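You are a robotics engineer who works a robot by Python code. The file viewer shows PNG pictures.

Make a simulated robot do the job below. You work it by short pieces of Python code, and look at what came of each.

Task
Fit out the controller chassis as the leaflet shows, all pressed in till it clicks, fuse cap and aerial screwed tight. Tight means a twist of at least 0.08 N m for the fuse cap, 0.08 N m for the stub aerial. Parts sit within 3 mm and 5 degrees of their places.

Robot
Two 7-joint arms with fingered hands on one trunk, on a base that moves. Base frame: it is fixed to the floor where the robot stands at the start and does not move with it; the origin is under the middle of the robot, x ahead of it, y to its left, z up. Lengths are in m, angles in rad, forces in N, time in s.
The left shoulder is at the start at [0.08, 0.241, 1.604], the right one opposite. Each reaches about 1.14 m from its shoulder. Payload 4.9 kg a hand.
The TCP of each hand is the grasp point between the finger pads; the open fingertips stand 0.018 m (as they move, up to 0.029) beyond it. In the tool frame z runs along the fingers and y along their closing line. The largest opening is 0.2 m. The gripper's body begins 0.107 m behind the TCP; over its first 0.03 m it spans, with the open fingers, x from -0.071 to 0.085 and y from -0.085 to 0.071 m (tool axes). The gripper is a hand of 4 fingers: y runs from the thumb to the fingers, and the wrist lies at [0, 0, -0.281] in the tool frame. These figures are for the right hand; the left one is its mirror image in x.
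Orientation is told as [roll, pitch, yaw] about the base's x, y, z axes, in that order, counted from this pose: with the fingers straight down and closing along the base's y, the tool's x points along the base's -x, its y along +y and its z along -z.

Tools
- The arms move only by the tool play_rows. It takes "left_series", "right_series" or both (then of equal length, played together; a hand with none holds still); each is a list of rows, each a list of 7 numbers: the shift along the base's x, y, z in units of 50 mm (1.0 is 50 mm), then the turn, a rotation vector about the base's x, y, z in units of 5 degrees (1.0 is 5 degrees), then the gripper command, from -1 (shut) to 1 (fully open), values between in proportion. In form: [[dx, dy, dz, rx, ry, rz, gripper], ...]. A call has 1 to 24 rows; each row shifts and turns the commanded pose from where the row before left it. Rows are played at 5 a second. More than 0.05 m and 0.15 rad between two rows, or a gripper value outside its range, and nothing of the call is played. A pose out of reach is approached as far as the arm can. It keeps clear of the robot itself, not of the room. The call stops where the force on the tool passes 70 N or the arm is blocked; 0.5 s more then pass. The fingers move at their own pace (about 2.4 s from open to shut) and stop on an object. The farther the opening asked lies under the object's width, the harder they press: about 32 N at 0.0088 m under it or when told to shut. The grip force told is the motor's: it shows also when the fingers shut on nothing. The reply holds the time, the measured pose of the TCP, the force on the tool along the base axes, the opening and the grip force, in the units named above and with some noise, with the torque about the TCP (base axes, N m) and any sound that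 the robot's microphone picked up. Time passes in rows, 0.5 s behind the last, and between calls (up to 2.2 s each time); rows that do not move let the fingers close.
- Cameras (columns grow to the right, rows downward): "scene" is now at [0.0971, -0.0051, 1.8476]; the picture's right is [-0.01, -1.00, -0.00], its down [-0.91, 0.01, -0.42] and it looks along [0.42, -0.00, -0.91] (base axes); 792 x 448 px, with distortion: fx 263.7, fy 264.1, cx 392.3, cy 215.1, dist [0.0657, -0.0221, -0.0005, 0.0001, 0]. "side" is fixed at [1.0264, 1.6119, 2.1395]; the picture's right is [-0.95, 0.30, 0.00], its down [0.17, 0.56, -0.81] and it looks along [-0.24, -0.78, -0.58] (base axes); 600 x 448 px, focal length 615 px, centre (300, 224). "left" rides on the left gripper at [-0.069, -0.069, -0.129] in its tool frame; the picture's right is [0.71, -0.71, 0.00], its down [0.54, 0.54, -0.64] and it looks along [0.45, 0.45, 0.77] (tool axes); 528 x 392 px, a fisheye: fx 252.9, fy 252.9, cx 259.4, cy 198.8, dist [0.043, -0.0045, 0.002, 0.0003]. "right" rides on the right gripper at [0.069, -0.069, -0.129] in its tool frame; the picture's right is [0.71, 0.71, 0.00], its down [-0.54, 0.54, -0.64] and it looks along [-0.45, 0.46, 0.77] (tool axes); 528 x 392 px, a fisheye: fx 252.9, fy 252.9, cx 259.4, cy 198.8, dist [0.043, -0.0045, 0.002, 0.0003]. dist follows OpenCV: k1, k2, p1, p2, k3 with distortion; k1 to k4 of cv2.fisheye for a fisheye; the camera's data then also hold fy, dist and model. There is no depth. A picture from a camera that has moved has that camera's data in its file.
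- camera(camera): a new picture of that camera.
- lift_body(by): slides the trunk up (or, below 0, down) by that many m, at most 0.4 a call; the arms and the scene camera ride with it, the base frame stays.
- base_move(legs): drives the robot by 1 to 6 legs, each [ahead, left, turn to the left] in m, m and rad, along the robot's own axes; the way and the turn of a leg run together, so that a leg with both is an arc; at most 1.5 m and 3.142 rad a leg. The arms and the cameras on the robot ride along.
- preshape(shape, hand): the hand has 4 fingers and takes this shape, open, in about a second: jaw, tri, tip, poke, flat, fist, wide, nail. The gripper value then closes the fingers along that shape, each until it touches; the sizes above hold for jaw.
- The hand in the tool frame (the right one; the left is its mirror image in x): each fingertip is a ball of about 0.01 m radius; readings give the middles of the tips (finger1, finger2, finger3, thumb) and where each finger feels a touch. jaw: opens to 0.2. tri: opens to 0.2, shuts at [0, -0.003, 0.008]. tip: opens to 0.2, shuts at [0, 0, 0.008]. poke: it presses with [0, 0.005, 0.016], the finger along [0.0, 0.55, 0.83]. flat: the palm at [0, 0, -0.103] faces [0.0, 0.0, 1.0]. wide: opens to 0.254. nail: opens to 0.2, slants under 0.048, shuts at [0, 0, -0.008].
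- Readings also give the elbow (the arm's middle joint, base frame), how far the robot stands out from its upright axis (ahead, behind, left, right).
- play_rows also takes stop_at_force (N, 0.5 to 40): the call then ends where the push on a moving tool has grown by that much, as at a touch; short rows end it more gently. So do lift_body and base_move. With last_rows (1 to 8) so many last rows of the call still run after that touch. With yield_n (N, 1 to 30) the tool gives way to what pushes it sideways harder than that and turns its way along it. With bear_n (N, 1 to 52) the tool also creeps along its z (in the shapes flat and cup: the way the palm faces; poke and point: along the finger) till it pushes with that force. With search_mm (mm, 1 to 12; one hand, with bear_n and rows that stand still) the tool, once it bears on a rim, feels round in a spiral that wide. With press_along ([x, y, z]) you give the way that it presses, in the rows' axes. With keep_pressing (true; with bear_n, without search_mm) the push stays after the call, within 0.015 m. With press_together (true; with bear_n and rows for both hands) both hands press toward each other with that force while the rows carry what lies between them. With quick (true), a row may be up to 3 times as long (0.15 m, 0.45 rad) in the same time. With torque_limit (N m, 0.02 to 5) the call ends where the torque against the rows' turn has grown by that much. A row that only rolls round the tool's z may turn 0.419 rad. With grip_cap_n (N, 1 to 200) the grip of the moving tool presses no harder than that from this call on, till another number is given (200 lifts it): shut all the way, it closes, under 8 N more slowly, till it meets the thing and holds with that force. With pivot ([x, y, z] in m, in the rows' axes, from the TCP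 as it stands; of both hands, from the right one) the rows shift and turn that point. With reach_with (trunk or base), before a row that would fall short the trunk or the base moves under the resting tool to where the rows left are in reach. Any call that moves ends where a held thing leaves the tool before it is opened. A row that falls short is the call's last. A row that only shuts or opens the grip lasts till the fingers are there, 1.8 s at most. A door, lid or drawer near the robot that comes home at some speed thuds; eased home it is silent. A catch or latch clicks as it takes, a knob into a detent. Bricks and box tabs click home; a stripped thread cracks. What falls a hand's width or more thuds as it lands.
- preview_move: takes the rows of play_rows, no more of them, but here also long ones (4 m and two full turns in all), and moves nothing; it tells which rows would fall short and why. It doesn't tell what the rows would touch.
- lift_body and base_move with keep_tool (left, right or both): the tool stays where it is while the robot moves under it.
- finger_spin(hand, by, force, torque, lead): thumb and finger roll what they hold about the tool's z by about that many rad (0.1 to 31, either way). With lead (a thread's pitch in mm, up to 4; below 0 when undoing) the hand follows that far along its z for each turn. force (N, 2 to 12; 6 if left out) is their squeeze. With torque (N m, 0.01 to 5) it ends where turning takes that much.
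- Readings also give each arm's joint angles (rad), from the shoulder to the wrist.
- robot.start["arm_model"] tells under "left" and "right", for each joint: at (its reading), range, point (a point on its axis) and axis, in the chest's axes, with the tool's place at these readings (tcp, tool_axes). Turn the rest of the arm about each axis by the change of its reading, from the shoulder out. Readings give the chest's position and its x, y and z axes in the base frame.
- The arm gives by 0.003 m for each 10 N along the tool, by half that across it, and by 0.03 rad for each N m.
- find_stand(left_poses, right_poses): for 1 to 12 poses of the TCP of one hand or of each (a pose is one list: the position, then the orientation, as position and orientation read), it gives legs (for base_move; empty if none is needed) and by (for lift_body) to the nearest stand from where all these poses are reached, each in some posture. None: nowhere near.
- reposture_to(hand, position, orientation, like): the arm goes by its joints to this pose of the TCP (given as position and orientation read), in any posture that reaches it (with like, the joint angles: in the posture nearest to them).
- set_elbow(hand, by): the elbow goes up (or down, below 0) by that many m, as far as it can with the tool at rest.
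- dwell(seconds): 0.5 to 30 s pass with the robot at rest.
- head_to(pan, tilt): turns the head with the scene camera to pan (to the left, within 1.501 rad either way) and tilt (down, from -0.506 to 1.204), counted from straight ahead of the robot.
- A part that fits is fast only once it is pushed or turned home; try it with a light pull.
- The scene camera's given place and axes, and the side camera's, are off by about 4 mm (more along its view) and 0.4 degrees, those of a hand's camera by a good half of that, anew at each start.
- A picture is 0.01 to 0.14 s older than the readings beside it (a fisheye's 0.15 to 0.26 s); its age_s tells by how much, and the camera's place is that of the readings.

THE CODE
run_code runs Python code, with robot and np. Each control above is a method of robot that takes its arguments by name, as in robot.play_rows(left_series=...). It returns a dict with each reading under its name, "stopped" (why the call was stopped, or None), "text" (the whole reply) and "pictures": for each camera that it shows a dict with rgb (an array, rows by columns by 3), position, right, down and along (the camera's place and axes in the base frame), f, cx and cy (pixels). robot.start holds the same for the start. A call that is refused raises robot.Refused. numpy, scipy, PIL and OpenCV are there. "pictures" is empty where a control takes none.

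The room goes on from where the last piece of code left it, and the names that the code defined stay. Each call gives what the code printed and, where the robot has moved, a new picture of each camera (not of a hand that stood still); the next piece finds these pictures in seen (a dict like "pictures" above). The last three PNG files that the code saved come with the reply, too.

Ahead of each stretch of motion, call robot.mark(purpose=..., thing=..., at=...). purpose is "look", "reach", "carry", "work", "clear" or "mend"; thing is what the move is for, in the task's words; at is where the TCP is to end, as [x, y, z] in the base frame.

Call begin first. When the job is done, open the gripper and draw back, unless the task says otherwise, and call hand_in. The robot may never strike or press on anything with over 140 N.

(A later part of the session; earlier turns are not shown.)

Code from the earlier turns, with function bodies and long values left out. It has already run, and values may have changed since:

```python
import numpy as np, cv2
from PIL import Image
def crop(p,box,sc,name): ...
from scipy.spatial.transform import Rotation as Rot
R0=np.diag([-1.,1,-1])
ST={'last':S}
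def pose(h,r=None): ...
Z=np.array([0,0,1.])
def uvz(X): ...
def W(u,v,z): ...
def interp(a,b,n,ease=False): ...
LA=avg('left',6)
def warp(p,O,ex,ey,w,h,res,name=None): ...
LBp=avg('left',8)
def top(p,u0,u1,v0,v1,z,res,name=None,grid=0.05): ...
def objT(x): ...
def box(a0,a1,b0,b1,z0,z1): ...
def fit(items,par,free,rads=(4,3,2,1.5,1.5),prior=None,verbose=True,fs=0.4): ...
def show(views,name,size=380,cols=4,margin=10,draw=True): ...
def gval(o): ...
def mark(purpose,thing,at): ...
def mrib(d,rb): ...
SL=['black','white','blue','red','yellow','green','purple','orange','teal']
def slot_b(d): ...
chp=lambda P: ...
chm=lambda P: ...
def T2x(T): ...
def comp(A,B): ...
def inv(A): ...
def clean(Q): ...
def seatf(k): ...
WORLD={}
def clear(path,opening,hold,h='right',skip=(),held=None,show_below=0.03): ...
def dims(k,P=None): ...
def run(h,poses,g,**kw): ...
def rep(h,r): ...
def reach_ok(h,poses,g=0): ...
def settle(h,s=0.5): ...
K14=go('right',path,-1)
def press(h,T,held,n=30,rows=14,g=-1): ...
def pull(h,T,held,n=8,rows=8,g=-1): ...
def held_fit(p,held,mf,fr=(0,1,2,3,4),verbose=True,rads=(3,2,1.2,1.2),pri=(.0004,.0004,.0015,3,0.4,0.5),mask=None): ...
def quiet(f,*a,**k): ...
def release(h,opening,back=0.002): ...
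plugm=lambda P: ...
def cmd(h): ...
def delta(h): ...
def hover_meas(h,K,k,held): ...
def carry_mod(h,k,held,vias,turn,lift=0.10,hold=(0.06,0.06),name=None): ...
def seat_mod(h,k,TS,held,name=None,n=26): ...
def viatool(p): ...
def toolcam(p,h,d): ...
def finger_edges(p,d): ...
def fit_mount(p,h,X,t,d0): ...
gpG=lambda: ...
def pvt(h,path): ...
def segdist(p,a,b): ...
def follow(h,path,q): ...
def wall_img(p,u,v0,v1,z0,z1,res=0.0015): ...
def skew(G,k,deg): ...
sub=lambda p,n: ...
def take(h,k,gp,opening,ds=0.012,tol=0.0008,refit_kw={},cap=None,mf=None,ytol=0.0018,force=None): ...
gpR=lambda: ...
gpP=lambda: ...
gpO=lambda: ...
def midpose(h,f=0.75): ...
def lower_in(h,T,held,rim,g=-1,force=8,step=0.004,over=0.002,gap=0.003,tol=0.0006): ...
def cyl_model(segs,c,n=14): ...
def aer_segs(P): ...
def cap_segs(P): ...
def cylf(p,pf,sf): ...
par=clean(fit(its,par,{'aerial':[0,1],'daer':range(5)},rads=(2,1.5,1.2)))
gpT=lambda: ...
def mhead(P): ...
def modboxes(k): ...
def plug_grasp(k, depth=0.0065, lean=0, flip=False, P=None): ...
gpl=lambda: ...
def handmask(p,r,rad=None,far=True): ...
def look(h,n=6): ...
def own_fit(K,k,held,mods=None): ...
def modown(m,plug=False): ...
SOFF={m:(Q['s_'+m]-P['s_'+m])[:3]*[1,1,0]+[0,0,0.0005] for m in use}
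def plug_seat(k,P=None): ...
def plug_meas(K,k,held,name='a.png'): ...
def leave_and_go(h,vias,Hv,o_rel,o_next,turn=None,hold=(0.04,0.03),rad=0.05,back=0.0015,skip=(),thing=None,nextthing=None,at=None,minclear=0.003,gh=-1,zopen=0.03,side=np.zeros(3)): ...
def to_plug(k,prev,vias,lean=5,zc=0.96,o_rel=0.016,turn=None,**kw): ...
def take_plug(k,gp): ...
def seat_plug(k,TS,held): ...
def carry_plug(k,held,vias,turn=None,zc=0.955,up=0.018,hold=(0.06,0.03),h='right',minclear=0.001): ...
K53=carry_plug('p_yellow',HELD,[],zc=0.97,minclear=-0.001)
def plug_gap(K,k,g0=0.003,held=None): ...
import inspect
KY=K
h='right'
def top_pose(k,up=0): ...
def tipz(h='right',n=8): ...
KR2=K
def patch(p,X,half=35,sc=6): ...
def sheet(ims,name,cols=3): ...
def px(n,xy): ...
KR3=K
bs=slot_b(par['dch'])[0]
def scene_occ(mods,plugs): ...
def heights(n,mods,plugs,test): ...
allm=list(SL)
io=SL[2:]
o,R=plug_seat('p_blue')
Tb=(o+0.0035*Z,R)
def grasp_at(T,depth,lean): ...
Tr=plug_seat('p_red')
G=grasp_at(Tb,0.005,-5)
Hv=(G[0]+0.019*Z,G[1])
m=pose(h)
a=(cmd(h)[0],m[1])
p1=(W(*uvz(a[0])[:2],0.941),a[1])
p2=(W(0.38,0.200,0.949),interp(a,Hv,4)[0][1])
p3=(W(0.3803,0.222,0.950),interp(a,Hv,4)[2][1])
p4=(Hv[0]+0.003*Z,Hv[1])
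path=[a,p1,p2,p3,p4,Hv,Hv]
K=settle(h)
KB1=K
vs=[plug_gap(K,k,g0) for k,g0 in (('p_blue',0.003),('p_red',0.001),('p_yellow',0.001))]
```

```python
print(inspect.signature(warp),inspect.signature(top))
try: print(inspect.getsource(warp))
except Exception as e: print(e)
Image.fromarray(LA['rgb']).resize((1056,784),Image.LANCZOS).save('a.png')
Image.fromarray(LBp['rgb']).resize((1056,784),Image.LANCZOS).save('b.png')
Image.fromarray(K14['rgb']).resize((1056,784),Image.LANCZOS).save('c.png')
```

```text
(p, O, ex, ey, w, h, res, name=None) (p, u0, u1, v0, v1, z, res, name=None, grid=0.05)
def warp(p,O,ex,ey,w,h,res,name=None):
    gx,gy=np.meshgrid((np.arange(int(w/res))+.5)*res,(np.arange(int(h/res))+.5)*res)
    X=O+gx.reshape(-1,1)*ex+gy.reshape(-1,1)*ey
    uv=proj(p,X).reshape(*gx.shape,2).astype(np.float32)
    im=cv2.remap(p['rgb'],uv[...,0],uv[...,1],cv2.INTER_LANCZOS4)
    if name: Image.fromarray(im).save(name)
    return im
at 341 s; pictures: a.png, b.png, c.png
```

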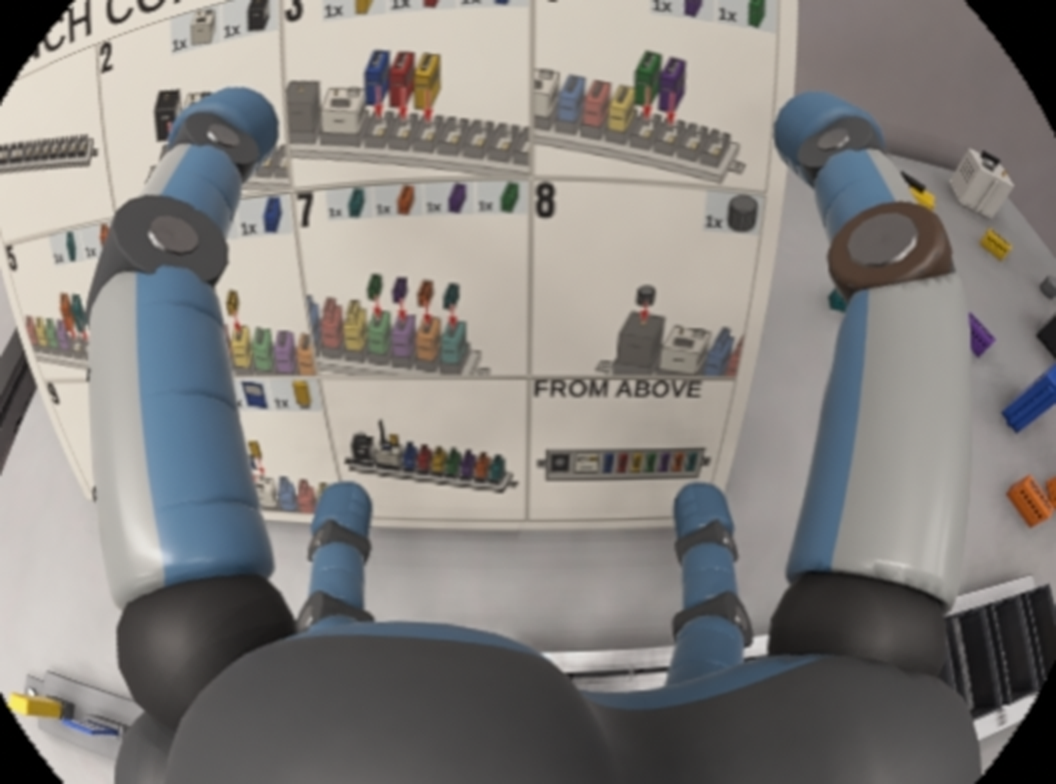

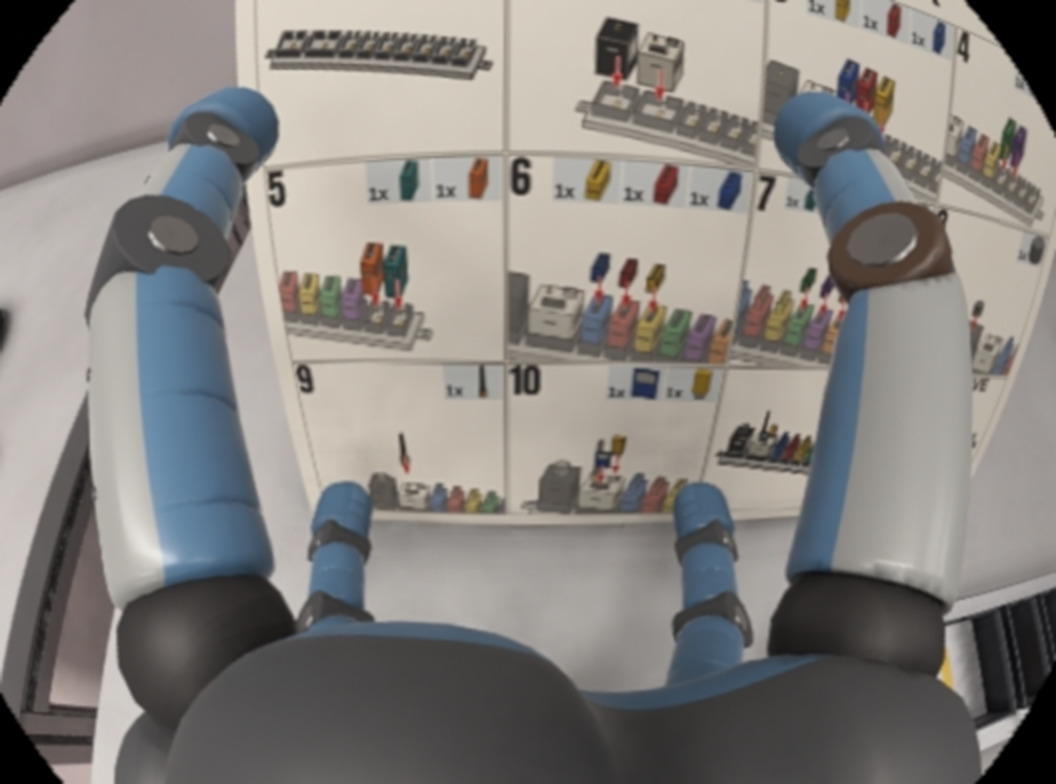

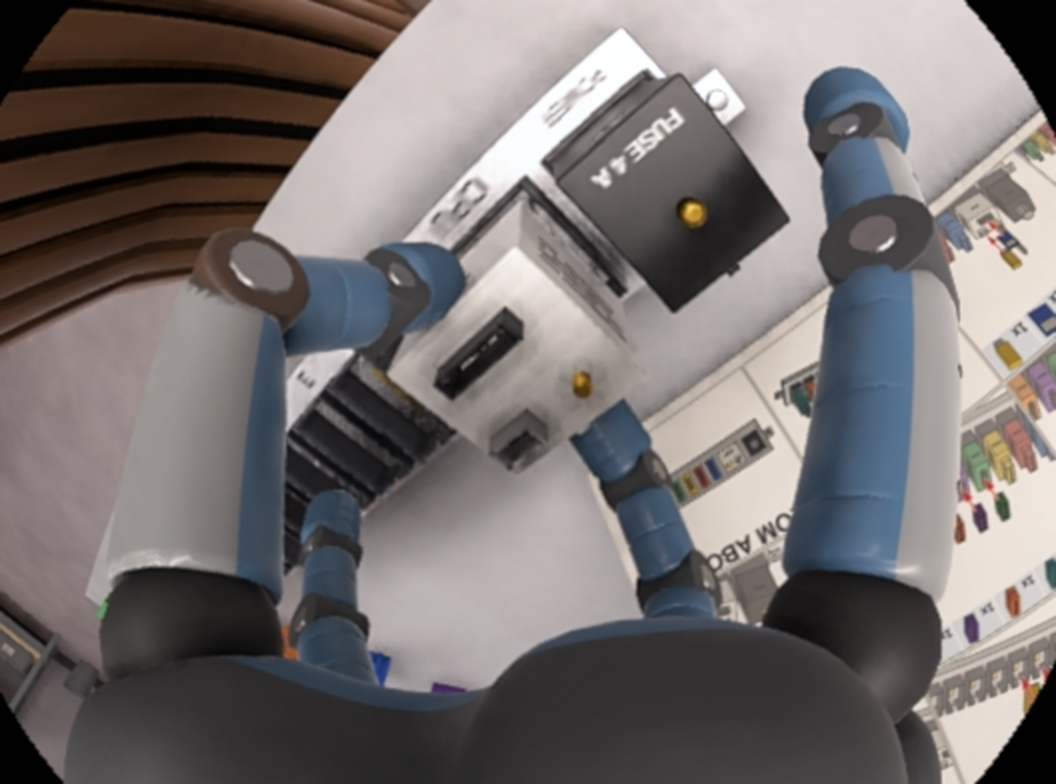

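```python
def multi_plug(k,views,g0=0.003,tilt=True,name=None):
    T0=plug_seat(k); P=dict(par); x0=T2x((T0[0]-par['dmod'][2]*Z,T0[1]))
    items=[];free={}
    def mmod(P):
        e,bx=mrib(P['dmod'],P['drib']); pb=plugm(P)[1][0]+[0,0,P['dmod'][2]+0.003]
        return [(a,b) for a,b in e if min(a[2],b[2])>0.03],bx+[pb]
    Ts=[]
    for j,p in enumerate(views):
        P['h']=x0.copy(); q=fit([(viatool(p),lambda P:objT(P['h']),mmod)],P,{'h':[0,1]},rads=(5,3,2,1.2),verbose=False); Ts.append(objT(q['h']))
    P['pl']=np.array([0,0,0.06+g0,0,0,0.]); P['dplug']=par['dplug'].copy()
    items=[(viatool(p),(lambda P,T=T:comp(T,objT(P['pl']))),plugm) for p,T in zip(views,Ts)]
    q=fit(items,P,{'pl':[0,1,2,3,4,5] if tilt else [0,1,2,3]},rads=(3,2,1.2,1.2),verbose=False)
    print(k,'a,b,gap',((q['pl'][:3]-[0,0,0.06])*1e3).round(1),'angles',q['pl'][3:].round(1),q['_res'])
    return [(p,[(pf(q),plugm(q))]) for p,pf,_ in items]
vs=[]
for g0 in (0.0005,0.004):
    v1=multi_plug('p_yellow',[KR2,KR3,KB1],g0,False); v1=multi_plug('p_yellow',[KR2,KR3,KB1],g0,True)
    v2=multi_plug('p_blue',[K53,KY,KR3,KB1],g0,False); v2=multi_plug('p_blue',[K53,KY,KR3,KB1],g0,True)
    multi_plug('p_red',[KB1],g0,False)
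show(v1+v2,'a.png',380,margin=14)
```

```text
p_yellow a,b,gap [ 1.1  0.2 -1.1] angles [-1.1  0.   0. ] [(62, 0.72), (61, 0.67), (51, 0.6)]
p_yellow a,b,gap [ 1.1 -0.3  0.1] angles [-1.8 -0.9 -1.5] [(67, 0.7), (63, 0.68), (64, 0.67)]
p_blue a,b,gap [ 0.4 -0.7  2.2] angles [5.2 0.  0. ] [(50, 0.56), (51, 0.57), (51, 0.78), (45, 0.6)]
p_blue a,b,gap [ 1.2 -0.7  3.3] angles [10.  -2.4 -6.5] [(56, 0.25), (50, 0.28), (57, 0.49), (47, 0.62)]
p_red a,b,gap [-1.7 -1.9  9.9] angles [3.2 0.  0. ] [(67, 0.49)]
p_yellow a,b,gap [0.4 0.2 1.3] angles [-2.  0.  0.] [(65, 0.47), (53, 0.54), (52, 0.45)]
p_yellow a,b,gap [ 0.7 -0.1  0.4] angles [-0.5 -3.  -0.3] [(60, 0.54), (57, 0.62), (66, 0.58)]
p_blue a,b,gap [0.3 2.  0. ] angles [4.7 0.  0. ] [(49, 0.59), (52, 0.61), (43, 0.48), (43, 0.66)]
p_blue a,b,gap [0.7 1.  0.3] angles [ 5.4 -4.5 -2.7] [(55, 0.53), (56, 0.65), (48, 0.44), (49, 0.69)]
p_red a,b,gap [-0.5 -0.7  6.9] angles [0.3 0.  0. ] [(65, 0.42)]
at 341 s; pictures: a.png
```

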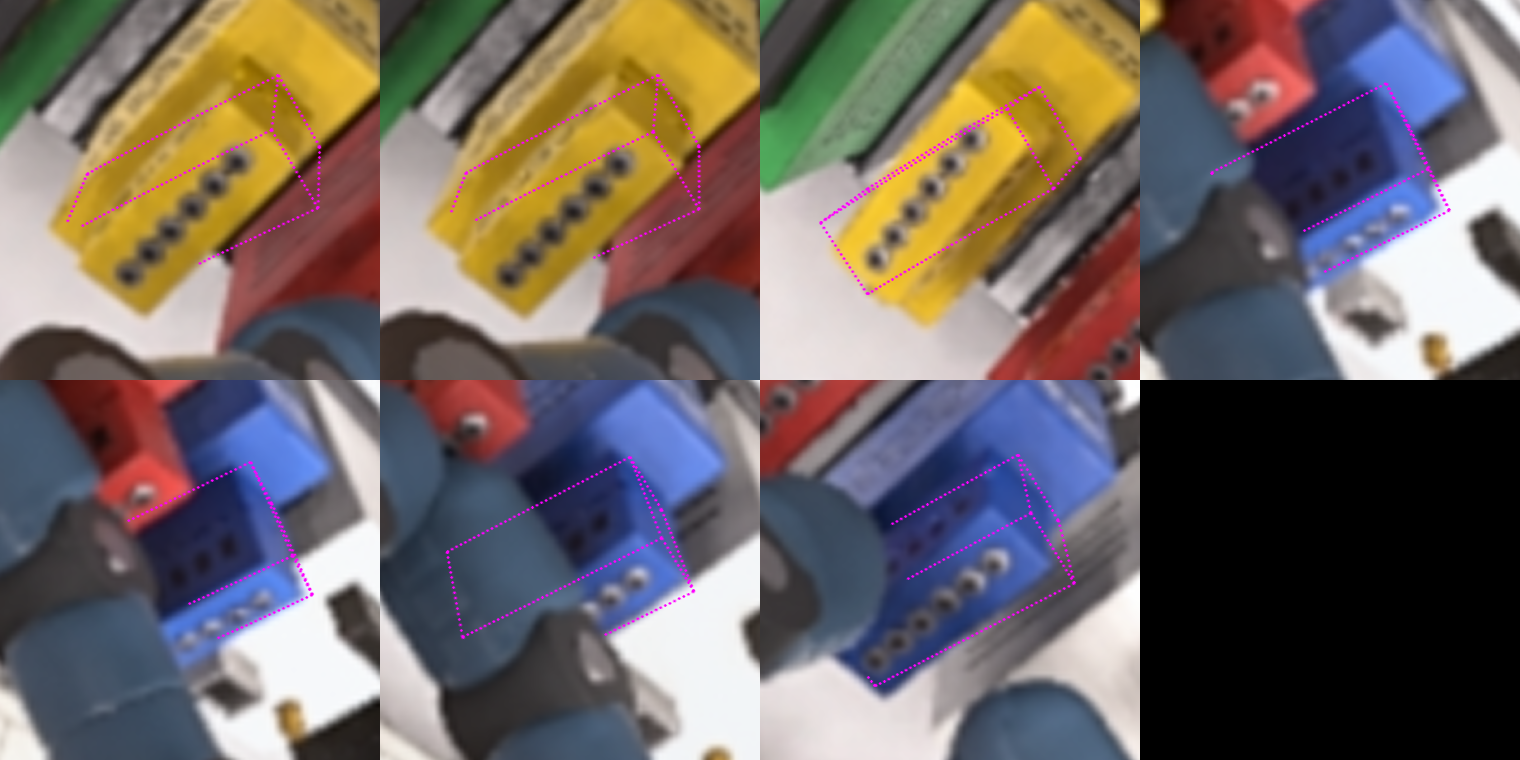

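```python
T00=objT(np.zeros(6))
def locT(x): return comp(inv(T00),objT(x))
def multi_plug(k,views,g0=0.003,tilt=True,name=None):
    T0=plug_seat(k); P=dict(par); x0=T2x((T0[0]-par['dmod'][2]*Z,T0[1]))
    def mmod(P):
        e,bx=mrib(P['dmod'],P['drib']); pb=plugm(P)[1][0]+[0,0,P['dmod'][2]+0.003]
        return [(a,b) for a,b in e if min(a[2],b[2])>0.03],bx+[pb]
    Ts=[]
    for j,p in enumerate(views):
        P['h']=x0.copy(); q=fit([(viatool(p),lambda P:objT(P['h']),mmod)],P,{'h':[0,1]},rads=(5,3,2,1.2),verbose=False); Ts.append(objT(q['h']))
    P['pl']=np.array([0,0,0.06+g0,0,0,0.])
    items=[(viatool(p),(lambda P,T=T:comp(T,locT(P['pl']))),plugm) for p,T in zip(views,Ts)]
    q=fit(items,P,{'pl':[0,1,2,3,4,5] if tilt else [0,1,2,3]},rads=(3,2,1.2,1.2),verbose=False)
    print(k,'a,b,gap',((q['pl'][:3]-[0,0,0.06])*1e3).round(1),'angles',q['pl'][3:].round(1),q['_res'])
    return [(p,[(pf(q),plugm(q)),(T,mmod(q))]) for (p,pf,_),T in zip(items,Ts)]
for g0 in (0.0005,0.004):
    v1=multi_plug('p_yellow',[KR2,KR3,KB1],g0,False); v1=multi_plug('p_yellow',[KR2,KR3,KB1],g0,True)
    v2=multi_plug('p_blue',[K53,KY,KR3,KB1],g0,False); v2=multi_plug('p_blue',[K53,KY,KR3,KB1],g0,True)
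    v3=multi_plug('p_red',[KB1],g0,False)
show(v1+v2+v3,'a.png',380,margin=8)
```

```text
p_yellow a,b,gap [-0.4 -0.5  2.9] angles [0.6 0.  0. ] [(86, 0.39), (83, 0.37), (113, 0.34)]
p_yellow a,b,gap [-0.1 -0.   1.7] angles [0.1 2.1 0.5] [(91, 0.21), (86, 0.19), (111, 0.36)]
p_blue a,b,gap [ 1.4 -0.1  3.6] angles [0. 0. 0.] [(59, 0.4), (57, 0.27), (48, 0.58), (72, 0.34)]
p_blue a,b,gap [ 1.1 -0.2  2.6] angles [ 0.9 -2.8  2. ] [(57, 0.16), (55, 0.17), (44, 0.43), (75, 0.26)]
p_red a,b,gap [-2.7 -1.  14.7] angles [-1.2  0.   0. ] [(86, 0.36)]
p_yellow a,b,gap [-0.4 -0.5  3.1] angles [0.6 0.  0. ] [(88, 0.37), (84, 0.34), (113, 0.34)]
p_yellow a,b,gap [-0.1  0.   1.7] angles [0.1 2.1 0.5] [(91, 0.19), (86, 0.19), (111, 0.33)]
p_blue a,b,gap [ 1.5 -0.   3.6] angles [0. 0. 0.] [(59, 0.4), (57, 0.28), (50, 0.58), (73, 0.36)]
p_blue a,b,gap [ 1.  -0.3  2.6] angles [ 0.8 -2.7  2. ] [(57, 0.2), (54, 0.16), (45, 0.46), (75, 0.26)]
p_red a,b,gap [-2.6 -1.  14.3] angles [-1.2  0.   0. ] [(86, 0.4)]
at 341 s; pictures: a.png
```

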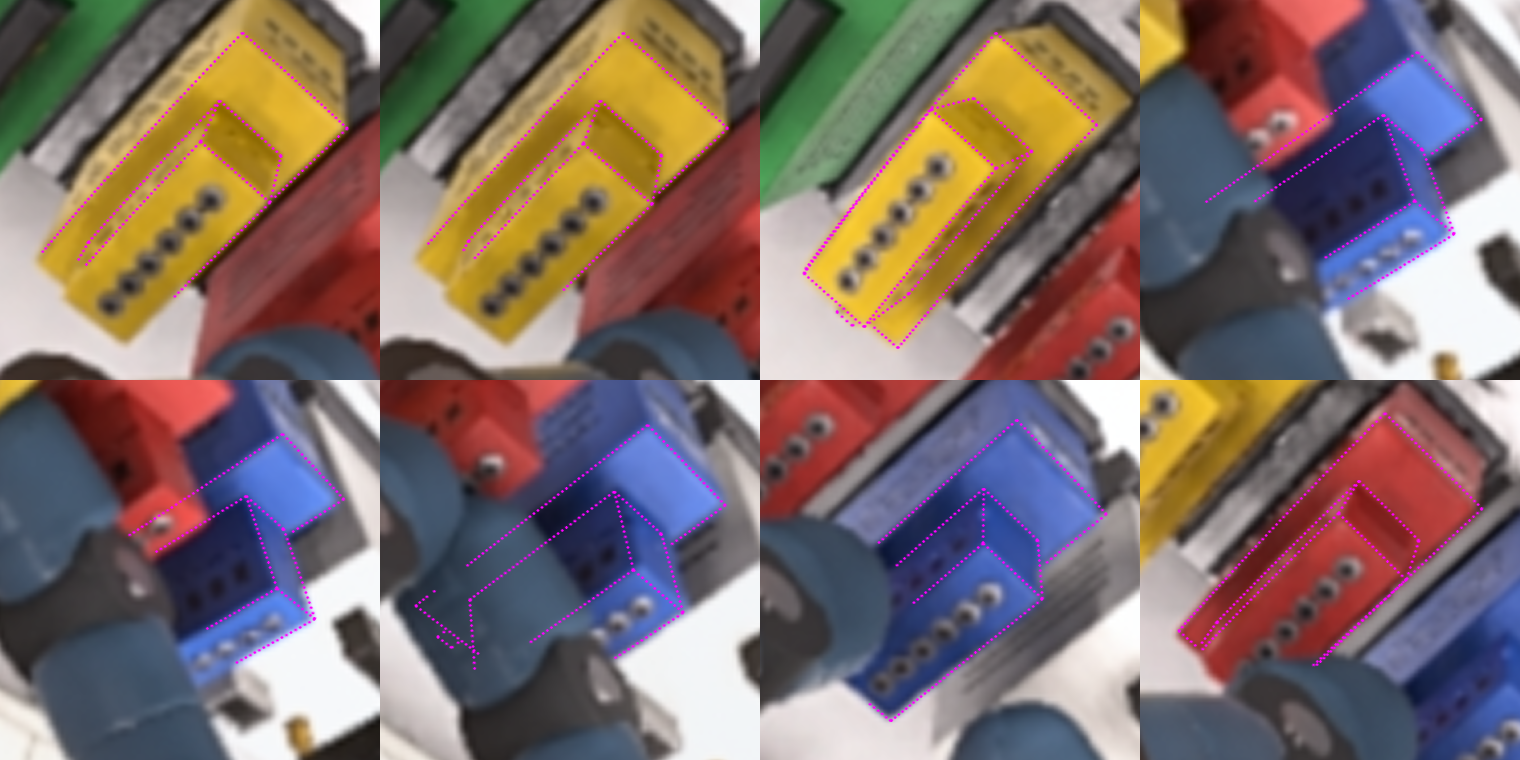

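```python
def multi_plug(k,views,g0=0.002,fr=(0,1,2,3,4,5),pri=(.001,.001,.002,3,5,5),modtilt=True,ret=False):
    m=k[2:]; T0=plug_seat(k); P=dict(par); x0=T2x((T0[0]-par['dmod'][2]*Z,T0[1]))
    def mmod(P):
        e,bx=mrib(P['dmod'],P['drib']); pb=plugm(P)[1][0]+[0,0,P['dmod'][2]+0.002]
        return [(a,b) for a,b in e if min(a[2],b[2])>0.03],bx+[pb]
    Ts=[]
    for j,p in enumerate(views):
        P['h']=x0.copy(); q=fit([(viatool(p),lambda P:objT(P['h']),mmod)],P,{'h':[0,1]},rads=(5,3,2,1.2),verbose=False); Ts.append(objT(q['h']))
    P['pl']=np.array([0,0,0.06+g0,0,0,0.])
    items=[(viatool(p),(lambda P,T=T:comp(T,locT(P['pl']))),plugm) for p,T in zip(views,Ts)]
    q=fit(items,P,{'pl':list(fr)},rads=(3,2,1.2,1.2),prior={'pl':np.array(pri)*0.4},verbose=False)
    print(k,'a,b,gap',((q['pl'][:3]-[0,0,0.06])*1e3).round(1),'yaw,lean(right+),pitch',q['pl'][3:].round(1),q['_res'],'mod shift',[((T2x(T)-x0)[:2]*1e3).round(1) for T in Ts])
    return [(p,[(pf(q),plugm(q)),(T,mmod(q))]) for (p,pf,_),T in zip(items,Ts)]
KB1=look(h,12)
v=[]
for k in ('p_red','p_yellow','p_blue'):
    v+=multi_plug(k,[KB1],fr=(0,1,3,4,5))
v+=multi_plug('p_red',[KR3],fr=(0,1,3,4,5))
multi_plug('p_red',[KR2],fr=(0,1,3,4,5)); multi_plug('p_red',[K53,KY]); multi_plug('p_red',[KR3,KB1])
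show(v,'a.png',380,margin=8)
crop(KB1,(150,30,330,200),6,'b.png')
```

```text
p_red a,b,gap [ 0.4 -0.4  2. ] yaw,lean(right+),pitch [-0.2 -2.2  1.2] [(90, 0.33)] mod shift [array([-1.5,  1.9])]
p_yellow a,b,gap [-0.  0.  2.] yaw,lean(right+),pitch [-0.   1.8  0.3] [(110, 0.3)] mod shift [array([-0.2,  1.7])]
p_blue a,b,gap [0.7 0.  2. ] yaw,lean(right+),pitch [ 0.3 -1.9  2.9] [(76, 0.33)] mod shift [array([-2. , -0.9])]
p_red a,b,gap [-0.3  0.1  2. ] yaw,lean(right+),pitch [-0.3 -1.4 -0.8] [(49, 0.58)] mod shift [array([-1.3,  1.2])]
p_red a,b,gap [0.3 0.1 2. ] yaw,lean(right+),pitch [-0.1 -0.3  1.4] [(47, 0.36)] mod shift [array([-0.9,  0.8])]
p_red a,b,gap [-0.1  0.2  2.6] yaw,lean(right+),pitch [0.2 0.1 0.3] [(71, 0.19), (33, 0.54)] mod shift [array([-0.4,  2.9]), array([-0.5, -2.2])]
p_red a,b,gap [-0.4 -0.3  1.8] yaw,lean(right+),pitch [-0.7 -2.8 -0.7] [(49, 0.36), (68, 0.56)] mod shift [array([-1.3,  1.2]), array([-1.5,  1.9])]
at 341 s; pictures: a.png, b.png
```

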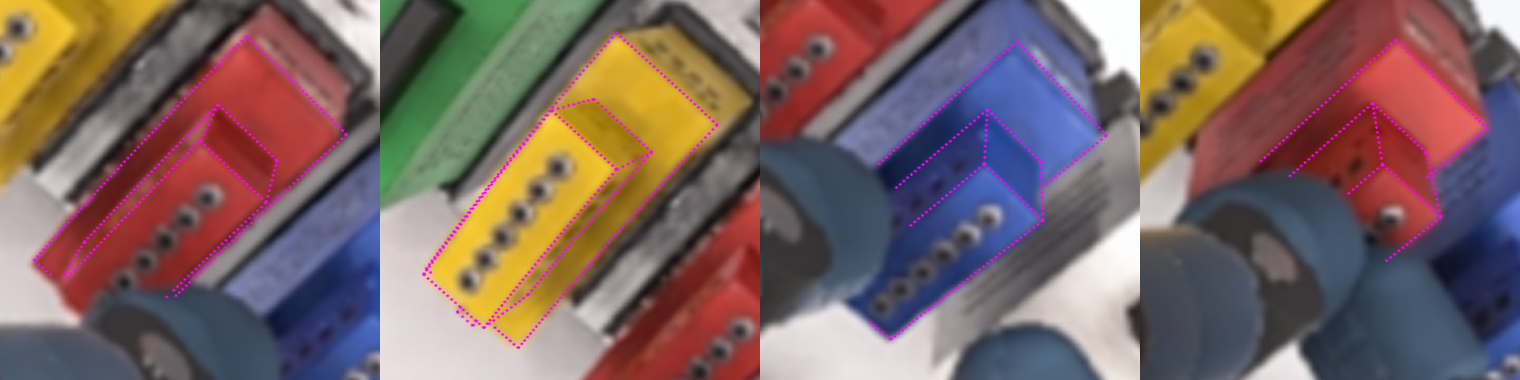

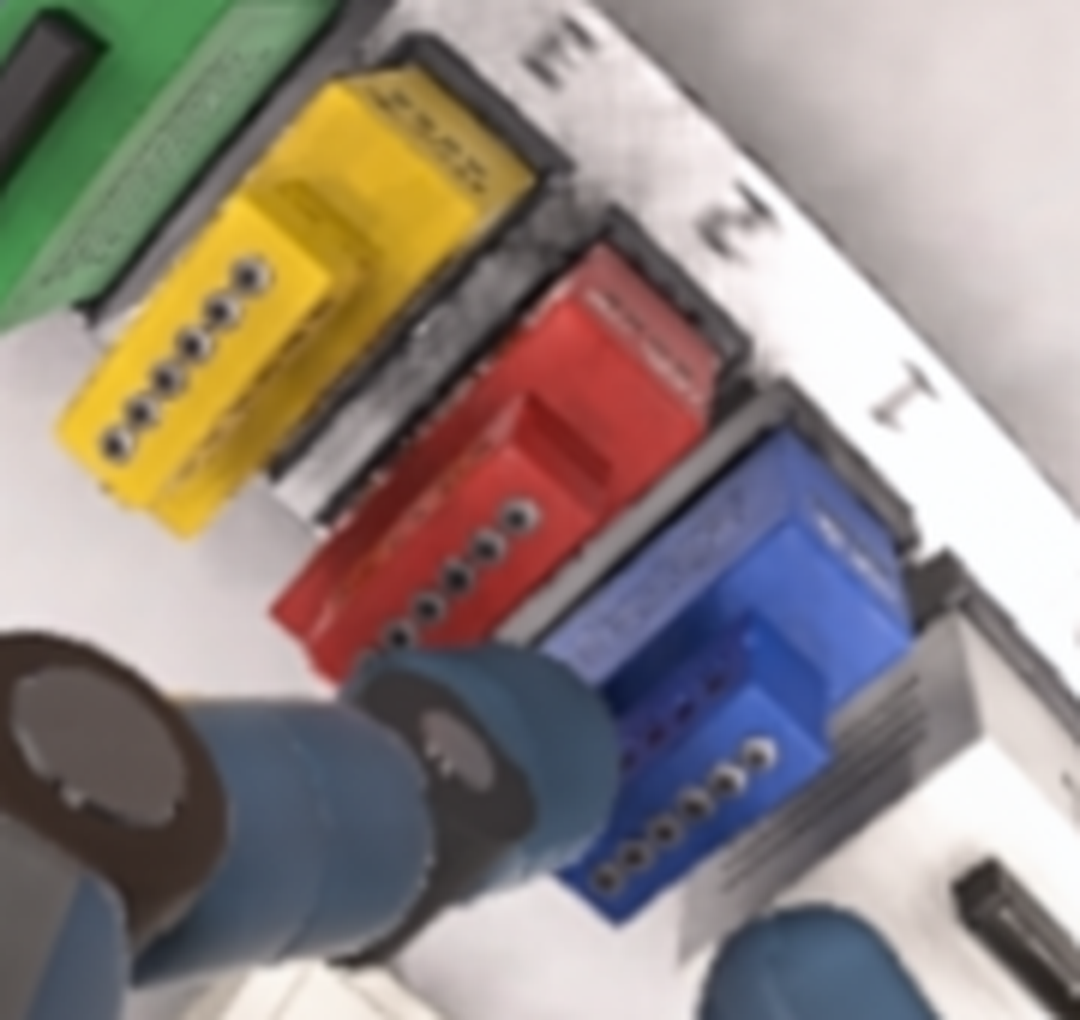

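```python
a=(cmd(h)[0],pose(h)[1]); b=(a[0]-0.0198*Z,a[1])
mark('mend','blue plug',b[0])
r=run(h,[a]+interp(a,b,3)+[b,b],gval(0.02))
a=pose(h); r=run(h,[a,a,a],-1)
Kg=look(h,10); multi_plug('p_blue',[Kg],fr=(0,1,3,4,5)); print(r['right_touch'],r['right_fingertips'])
```

```text
t 342.5 uvz [0.3801 0.2322 0.9232] psi 0.0 z [ 0.001 -0.096 -0.995] F [ 0.2 -0.  -0.3] mean [-0.  1. -0.] T [-0.03  0.01  0.  ] open 0.0206 grip 0.0
   | right_touch: [-, -, -, [-0.0003, -0.0294, 0.0089]]
t 344.5 uvz [0.3797 0.2322 0.9234] psi 0.0 z [ 0.001 -0.094 -0.996] F [ 0.3  1.4 -2.9] mean [0.1 0.6 0. ] T [ 0.03 -0.01 -0.02] open 0.0113 grip 32.1
   | right_touch: [-, [-0.0001, 0.0078, 0.008], -, [-0.0004, -0.0059, 0.0068]]
p_blue a,b,gap [0.6 0.1 2. ] yaw,lean(right+),pitch [ 0.7 -2.6  4.1] [(67, 0.35)] mod shift [array([-3.1, -0.8])]
[None, [-0.0001, 0.0078, 0.008], None, [-0.0004, -0.0059, 0.0068]] [[0.1175, -0.0002, 0.0058], [-0.0001, 0.0144, 0.0075], [-0.1171, -0.001, 0.0066], [0.0004, -0.0132, 0.0074]]
at 345 s; pictures: scene, right, side
```

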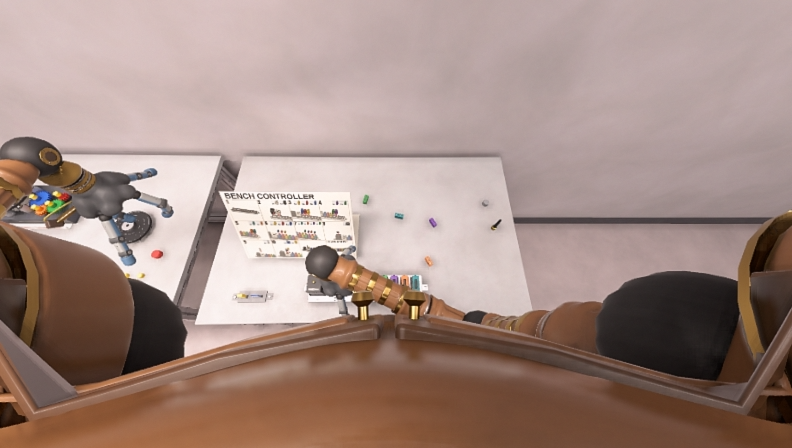

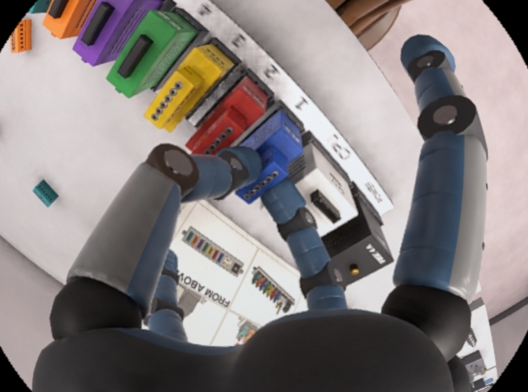

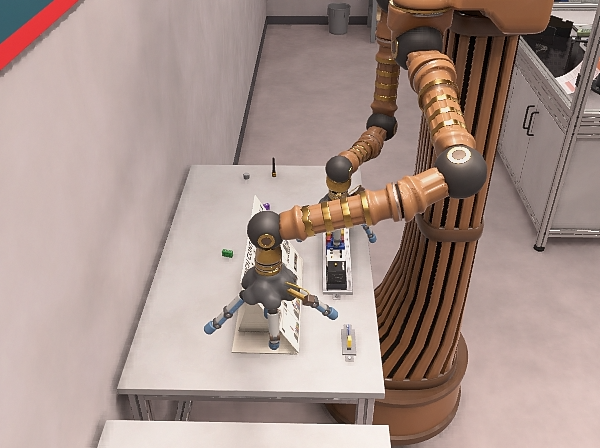

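```python
assert 0.009<ST['last']['right_opening']<0.0135
a=pose(h); r=run(h,[a]*10,-1,bear_n=22,press_along=[0,0,-1]); print(r.get('heard'),r['right_touch'],r['right_fingertips'])
Kp=look(h,10); multi_plug('p_blue',[Kp],fr=(0,1,3,4,5))
ims=[Image.fromarray(p['rgb']).crop((215,95,325,215)).resize((660,720),Image.BICUBIC) for p in (Kg,Kp)]; sheet(ims,'a.png',2)
```

```text
t 346.6 uvz [0.3813 0.2326 0.9187] psi 0.0 z [ 0.003 -0.094 -0.996] F [-3.5 -5.5 25.3] mean [-2.1 -3.9 17.2] T [-0.06 -0.   -0.05] open 0.0118 grip 32.0
   | right_touch: [-, [0.0004, 0.0076, 0.0069], -, [0.0001, -0.0071, 0.0059]]
None [None, [0.0004, 0.0076, 0.0069], None, [0.0001, -0.0071, 0.0059]] [[0.1171, 0.0, 0.0062], [0.0007, 0.0133, 0.0054], [-0.1171, -0.001, 0.0066], [-0.0007, -0.0127, 0.0068]]
p_blue a,b,gap [ 0.6 -0.2  2. ] yaw,lean(right+),pitch [1.  0.3 1.7] [(71, 0.29)] mod shift [array([-1.7, -1. ])]
at 347 s; pictures: scene, right, side, a.png
```

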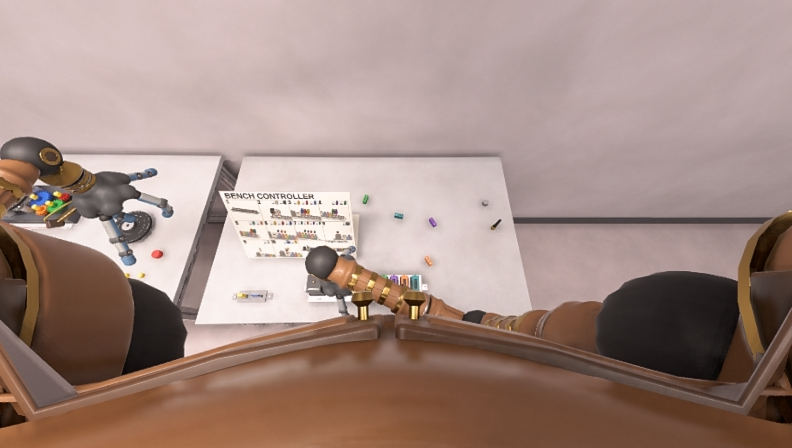

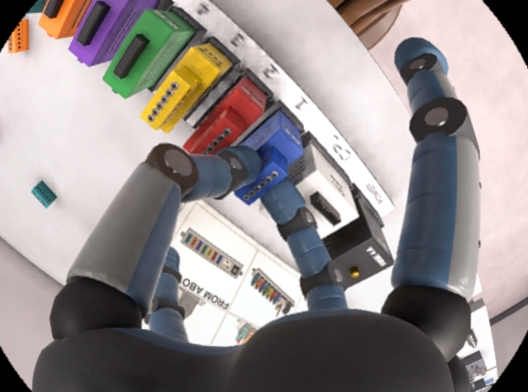

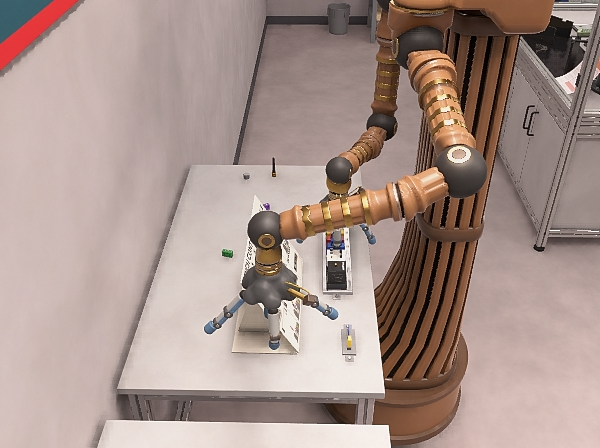

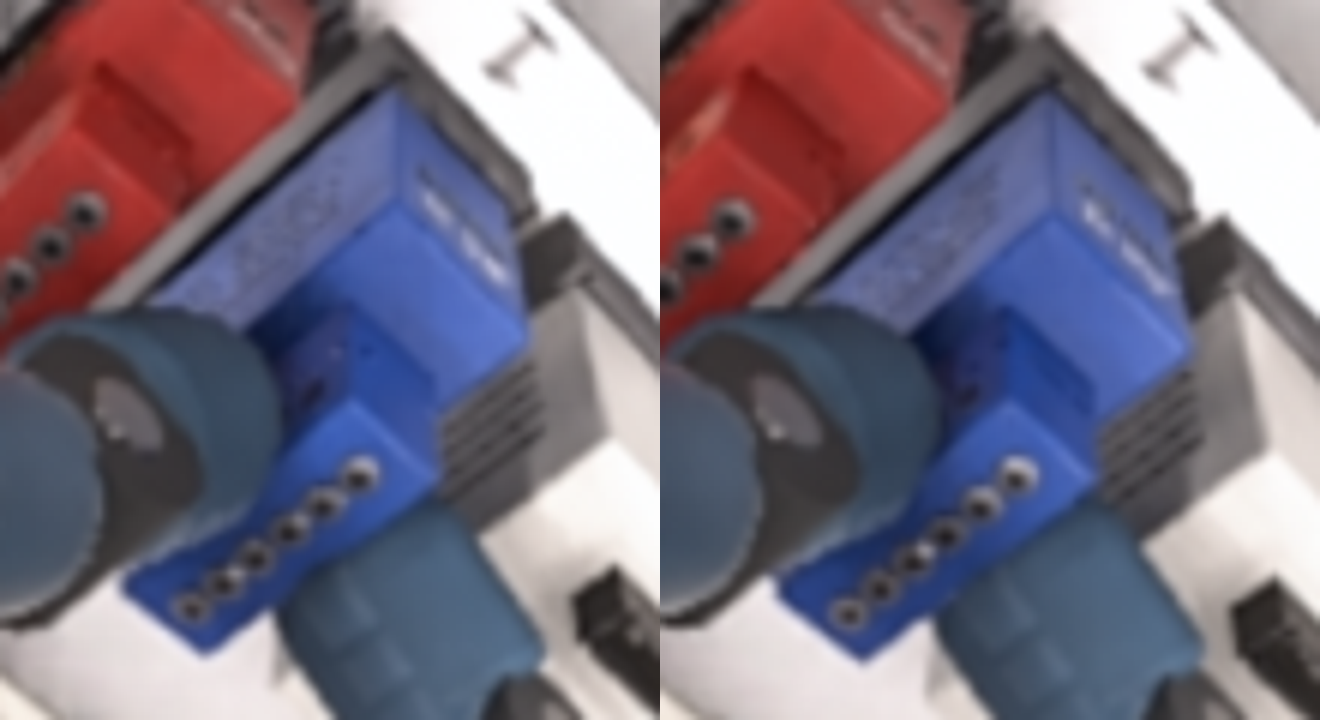

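```python
print(uvz(cmd(h)[0]))
a=(cmd(h)[0],pose(h)[1]); b=(a[0]+0.0085*Z,a[1])
r=run(h,[a]+interp(a,b,3)+[b],-1); K1_=look(h,10); multi_plug('p_blue',[K1_],fr=(0,1,3,4,5)); print(r['right_fingertips'])
Ks=[Kg,Kp,K1_]
for i in range(4):
    if r['right_contact_force'][2]<-4.2: break
    a=(cmd(h)[0],pose(h)[1]); st=min(0.003,max(0.001,(r['right_contact_force'][2]+5.5)*0.0004)); b=(a[0]+st*Z,a[1]); r=run(h,[a,b],-1)
    K2_=look(h,10); multi_plug('p_blue',[K2_],fr=(0,1,3,4,5)); print(r['right_fingertips'])
Ks.append(K2_)
ims=[Image.fromarray(p['rgb']).crop((225,105,315,210)).resize((450,525),Image.BICUBIC) for p in Ks]; sheet(ims,'a.png',4)
```

```text
[0.3799 0.233  0.9084]
t 347.5 uvz [0.3801 0.2326 0.9182] psi 0.0 z [ 0.001 -0.094 -0.996] F [-2.2 -0.   5.9] mean None T [ 0.01 -0.02 -0.03] open 0.0117 grip 32.4
   | right_touch: [-, [0.0012, 0.0067, 0.0076], -, [-0.0002, -0.0076, 0.0069]]
p_blue a,b,gap [ 0.4 -0.2  2. ] yaw,lean(right+),pitch [0.9 0.8 1.9] [(72, 0.32)] mod shift [array([-3.2, -1.1])]
[[0.1171, 0.0, 0.0062], [0.0011, 0.0138, 0.0067], [-0.1171, -0.001, 0.0066], [-0.0007, -0.0127, 0.0068]]
t 348.0 uvz [0.3818 0.2325 0.921 ] psi 0.0 z [ 0.001 -0.094 -0.996] F [-2.2  0.6  1.1] mean None T [ 0.05 -0.02 -0.02] open 0.0113 grip 31.8
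   | right_touch: [-, [0.0022, 0.0073, 0.0067], -, [0.0009, -0.0068, 0.0071]]
p_blue a,b,gap [ 0.7 -0.1  2. ] yaw,lean(right+),pitch [ 0.8 -0.1  2. ] [(71, 0.54)] mod shift [array([-0.8, -0.4])]
[[0.1171, 0.0, 0.0062], [0.0011, 0.0138, 0.0067], [-0.1171, -0.001, 0.0066], [-0.0007, -0.0127, 0.0068]]
t 348.4 uvz [0.3804 0.2308 0.9206] psi 0.0 z [ 0.001 -0.094 -0.996] F [-0.7  1.4  0.1] mean None T [ 0.06 -0.03  0.01] open 0.0112 grip 32.1
   | right_touch: [-, [0.0013, 0.008, 0.0065], -, [0.0001, -0.0061, 0.0064]]
p_blue a,b,gap [ 0.7 -0.2  2. ] yaw,lean(right+),pitch [0.9 0.2 1.9] [(70, 0.39)] mod shift [array([-2.5, -2.2])]
[[0.1171, 0.0, 0.0062], [0.0011, 0.0138, 0.0067], [-0.1171, -0.001, 0.0066], [-0.0007, -0.0127, 0.0068]]
t 349.0 uvz [0.3814 0.232  0.922 ] psi 0.0 z [ 0.001 -0.094 -0.996] F [ 0.7  1.2 -1.6] mean None T [ 0.03 -0.03  0.01] open 0.0114 grip 31.8
   | right_touch: [-, [-0.0004, 0.0077, 0.0072], -, [-0.0001, -0.0057, 0.0062]]
p_blue a,b,gap [ 0.7 -0.   2. ] yaw,lean(right+),pitch [ 0.8 -1.1  2.8] [(69, 0.47)] mod shift [array([-1.4, -1.1])]
[[0.1171, 0.0, 0.0062], [0.0011, 0.0138, 0.0067], [-0.1171, -0.001, 0.0066], [-0.0007, -0.0127, 0.0068]]
t 349.6 uvz [0.3821 0.2322 0.9246] psi 0.0 z [ 0.001 -0.094 -0.996] F [ 0.2  0.5 -0.6] mean None T [ 0.01 -0.03  0.03] open 0.0114 grip 32.0
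   | right_touch: [-, [0.0011, 0.008, 0.0067], -, [0.0003, -0.0072, 0.0075]]
p_blue a,b,gap [0.  0.3 2. ] yaw,lean(right+),pitch [ 0.  -2.9 -0. ] [(47, 0.23)] mod shift [array([-0.6, -0.8])]
[[0.1171, 0.0, 0.0062], [0.0011, 0.0138, 0.0067], [-0.1159, 0.0001, 0.0059], [-0.0007, -0.0127, 0.0068]]
at 350 s; pictures: scene, right, side, a.png
```

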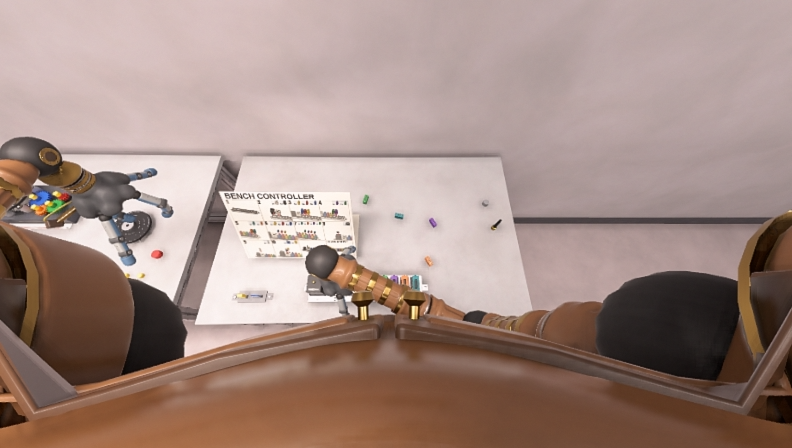

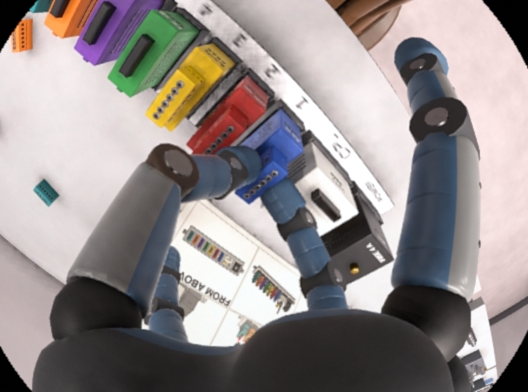

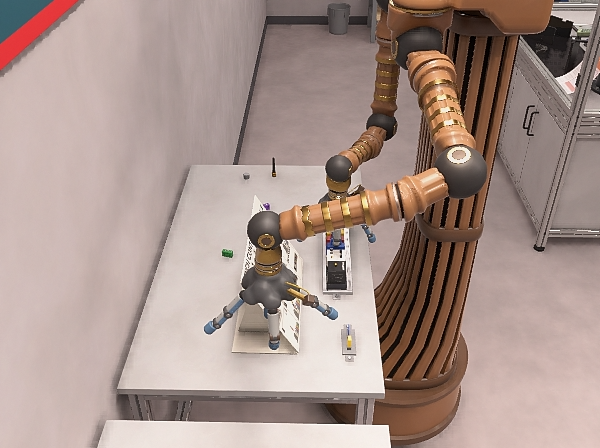

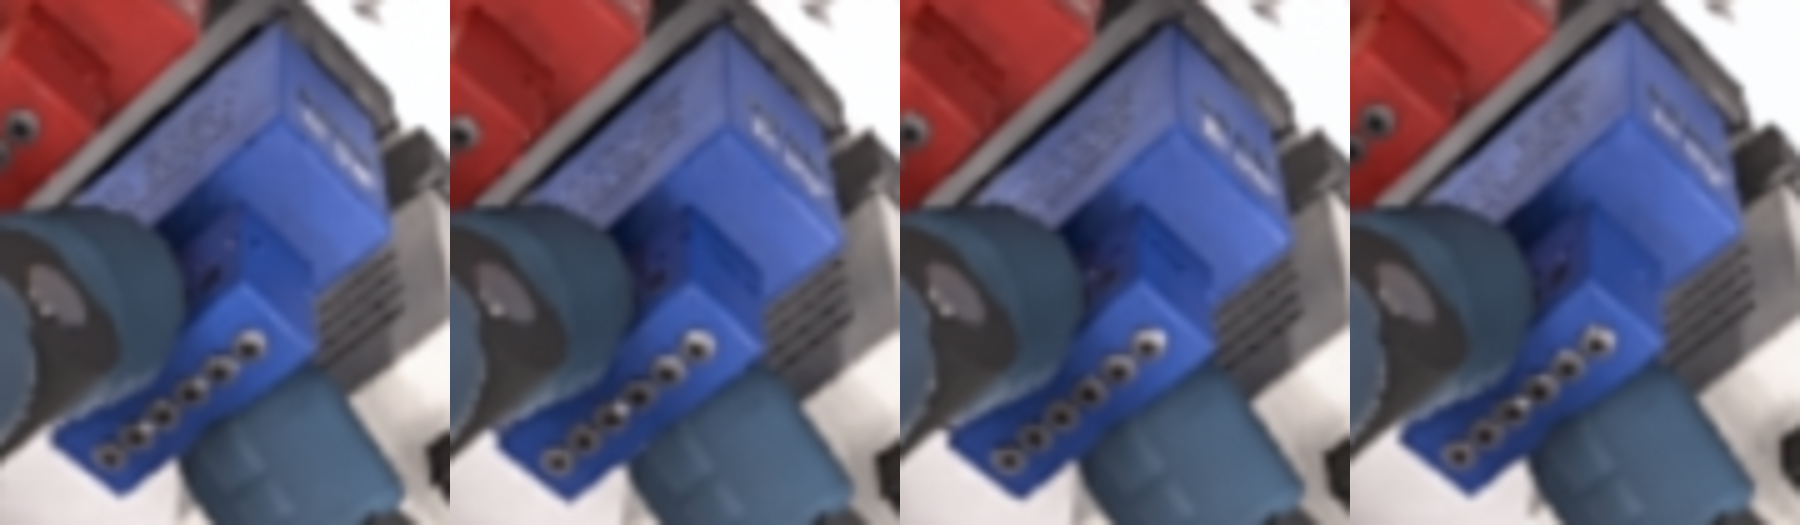

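```python
a=(cmd(h)[0],pose(h)[1]); print(uvz(a[0])); b=(a[0]+0.009*Z,a[1])
r=run(h,[a]+interp(a,b,6),-1,stop_at_force=4); print(r['stopped'],r.get('heard'))
K3_=look(h,10); 
ims=[Image.fromarray(p['rgb']).crop((225,105,315,210)).resize((450,525),Image.BICUBIC) for p in (Kg,K2_,K3_)]; sheet(ims,'a.png',3)
```

```text
[0.38   0.2324 0.9262]
t 351.9 uvz [0.3805 0.2317 0.9358] psi 0.0 z [ 0.001 -0.096 -0.995] F [-0.3 -0.4 -0.6] mean None T [0.02 0.02 0.03] open 0.0114 grip 31.6
   | right_touch: [-, [0.0006, 0.0081, 0.0078], -, [-0.0001, -0.0061, 0.0072]]
   | heard: pop
None pop
at 352 s; pictures: scene, right, side, a.png
```

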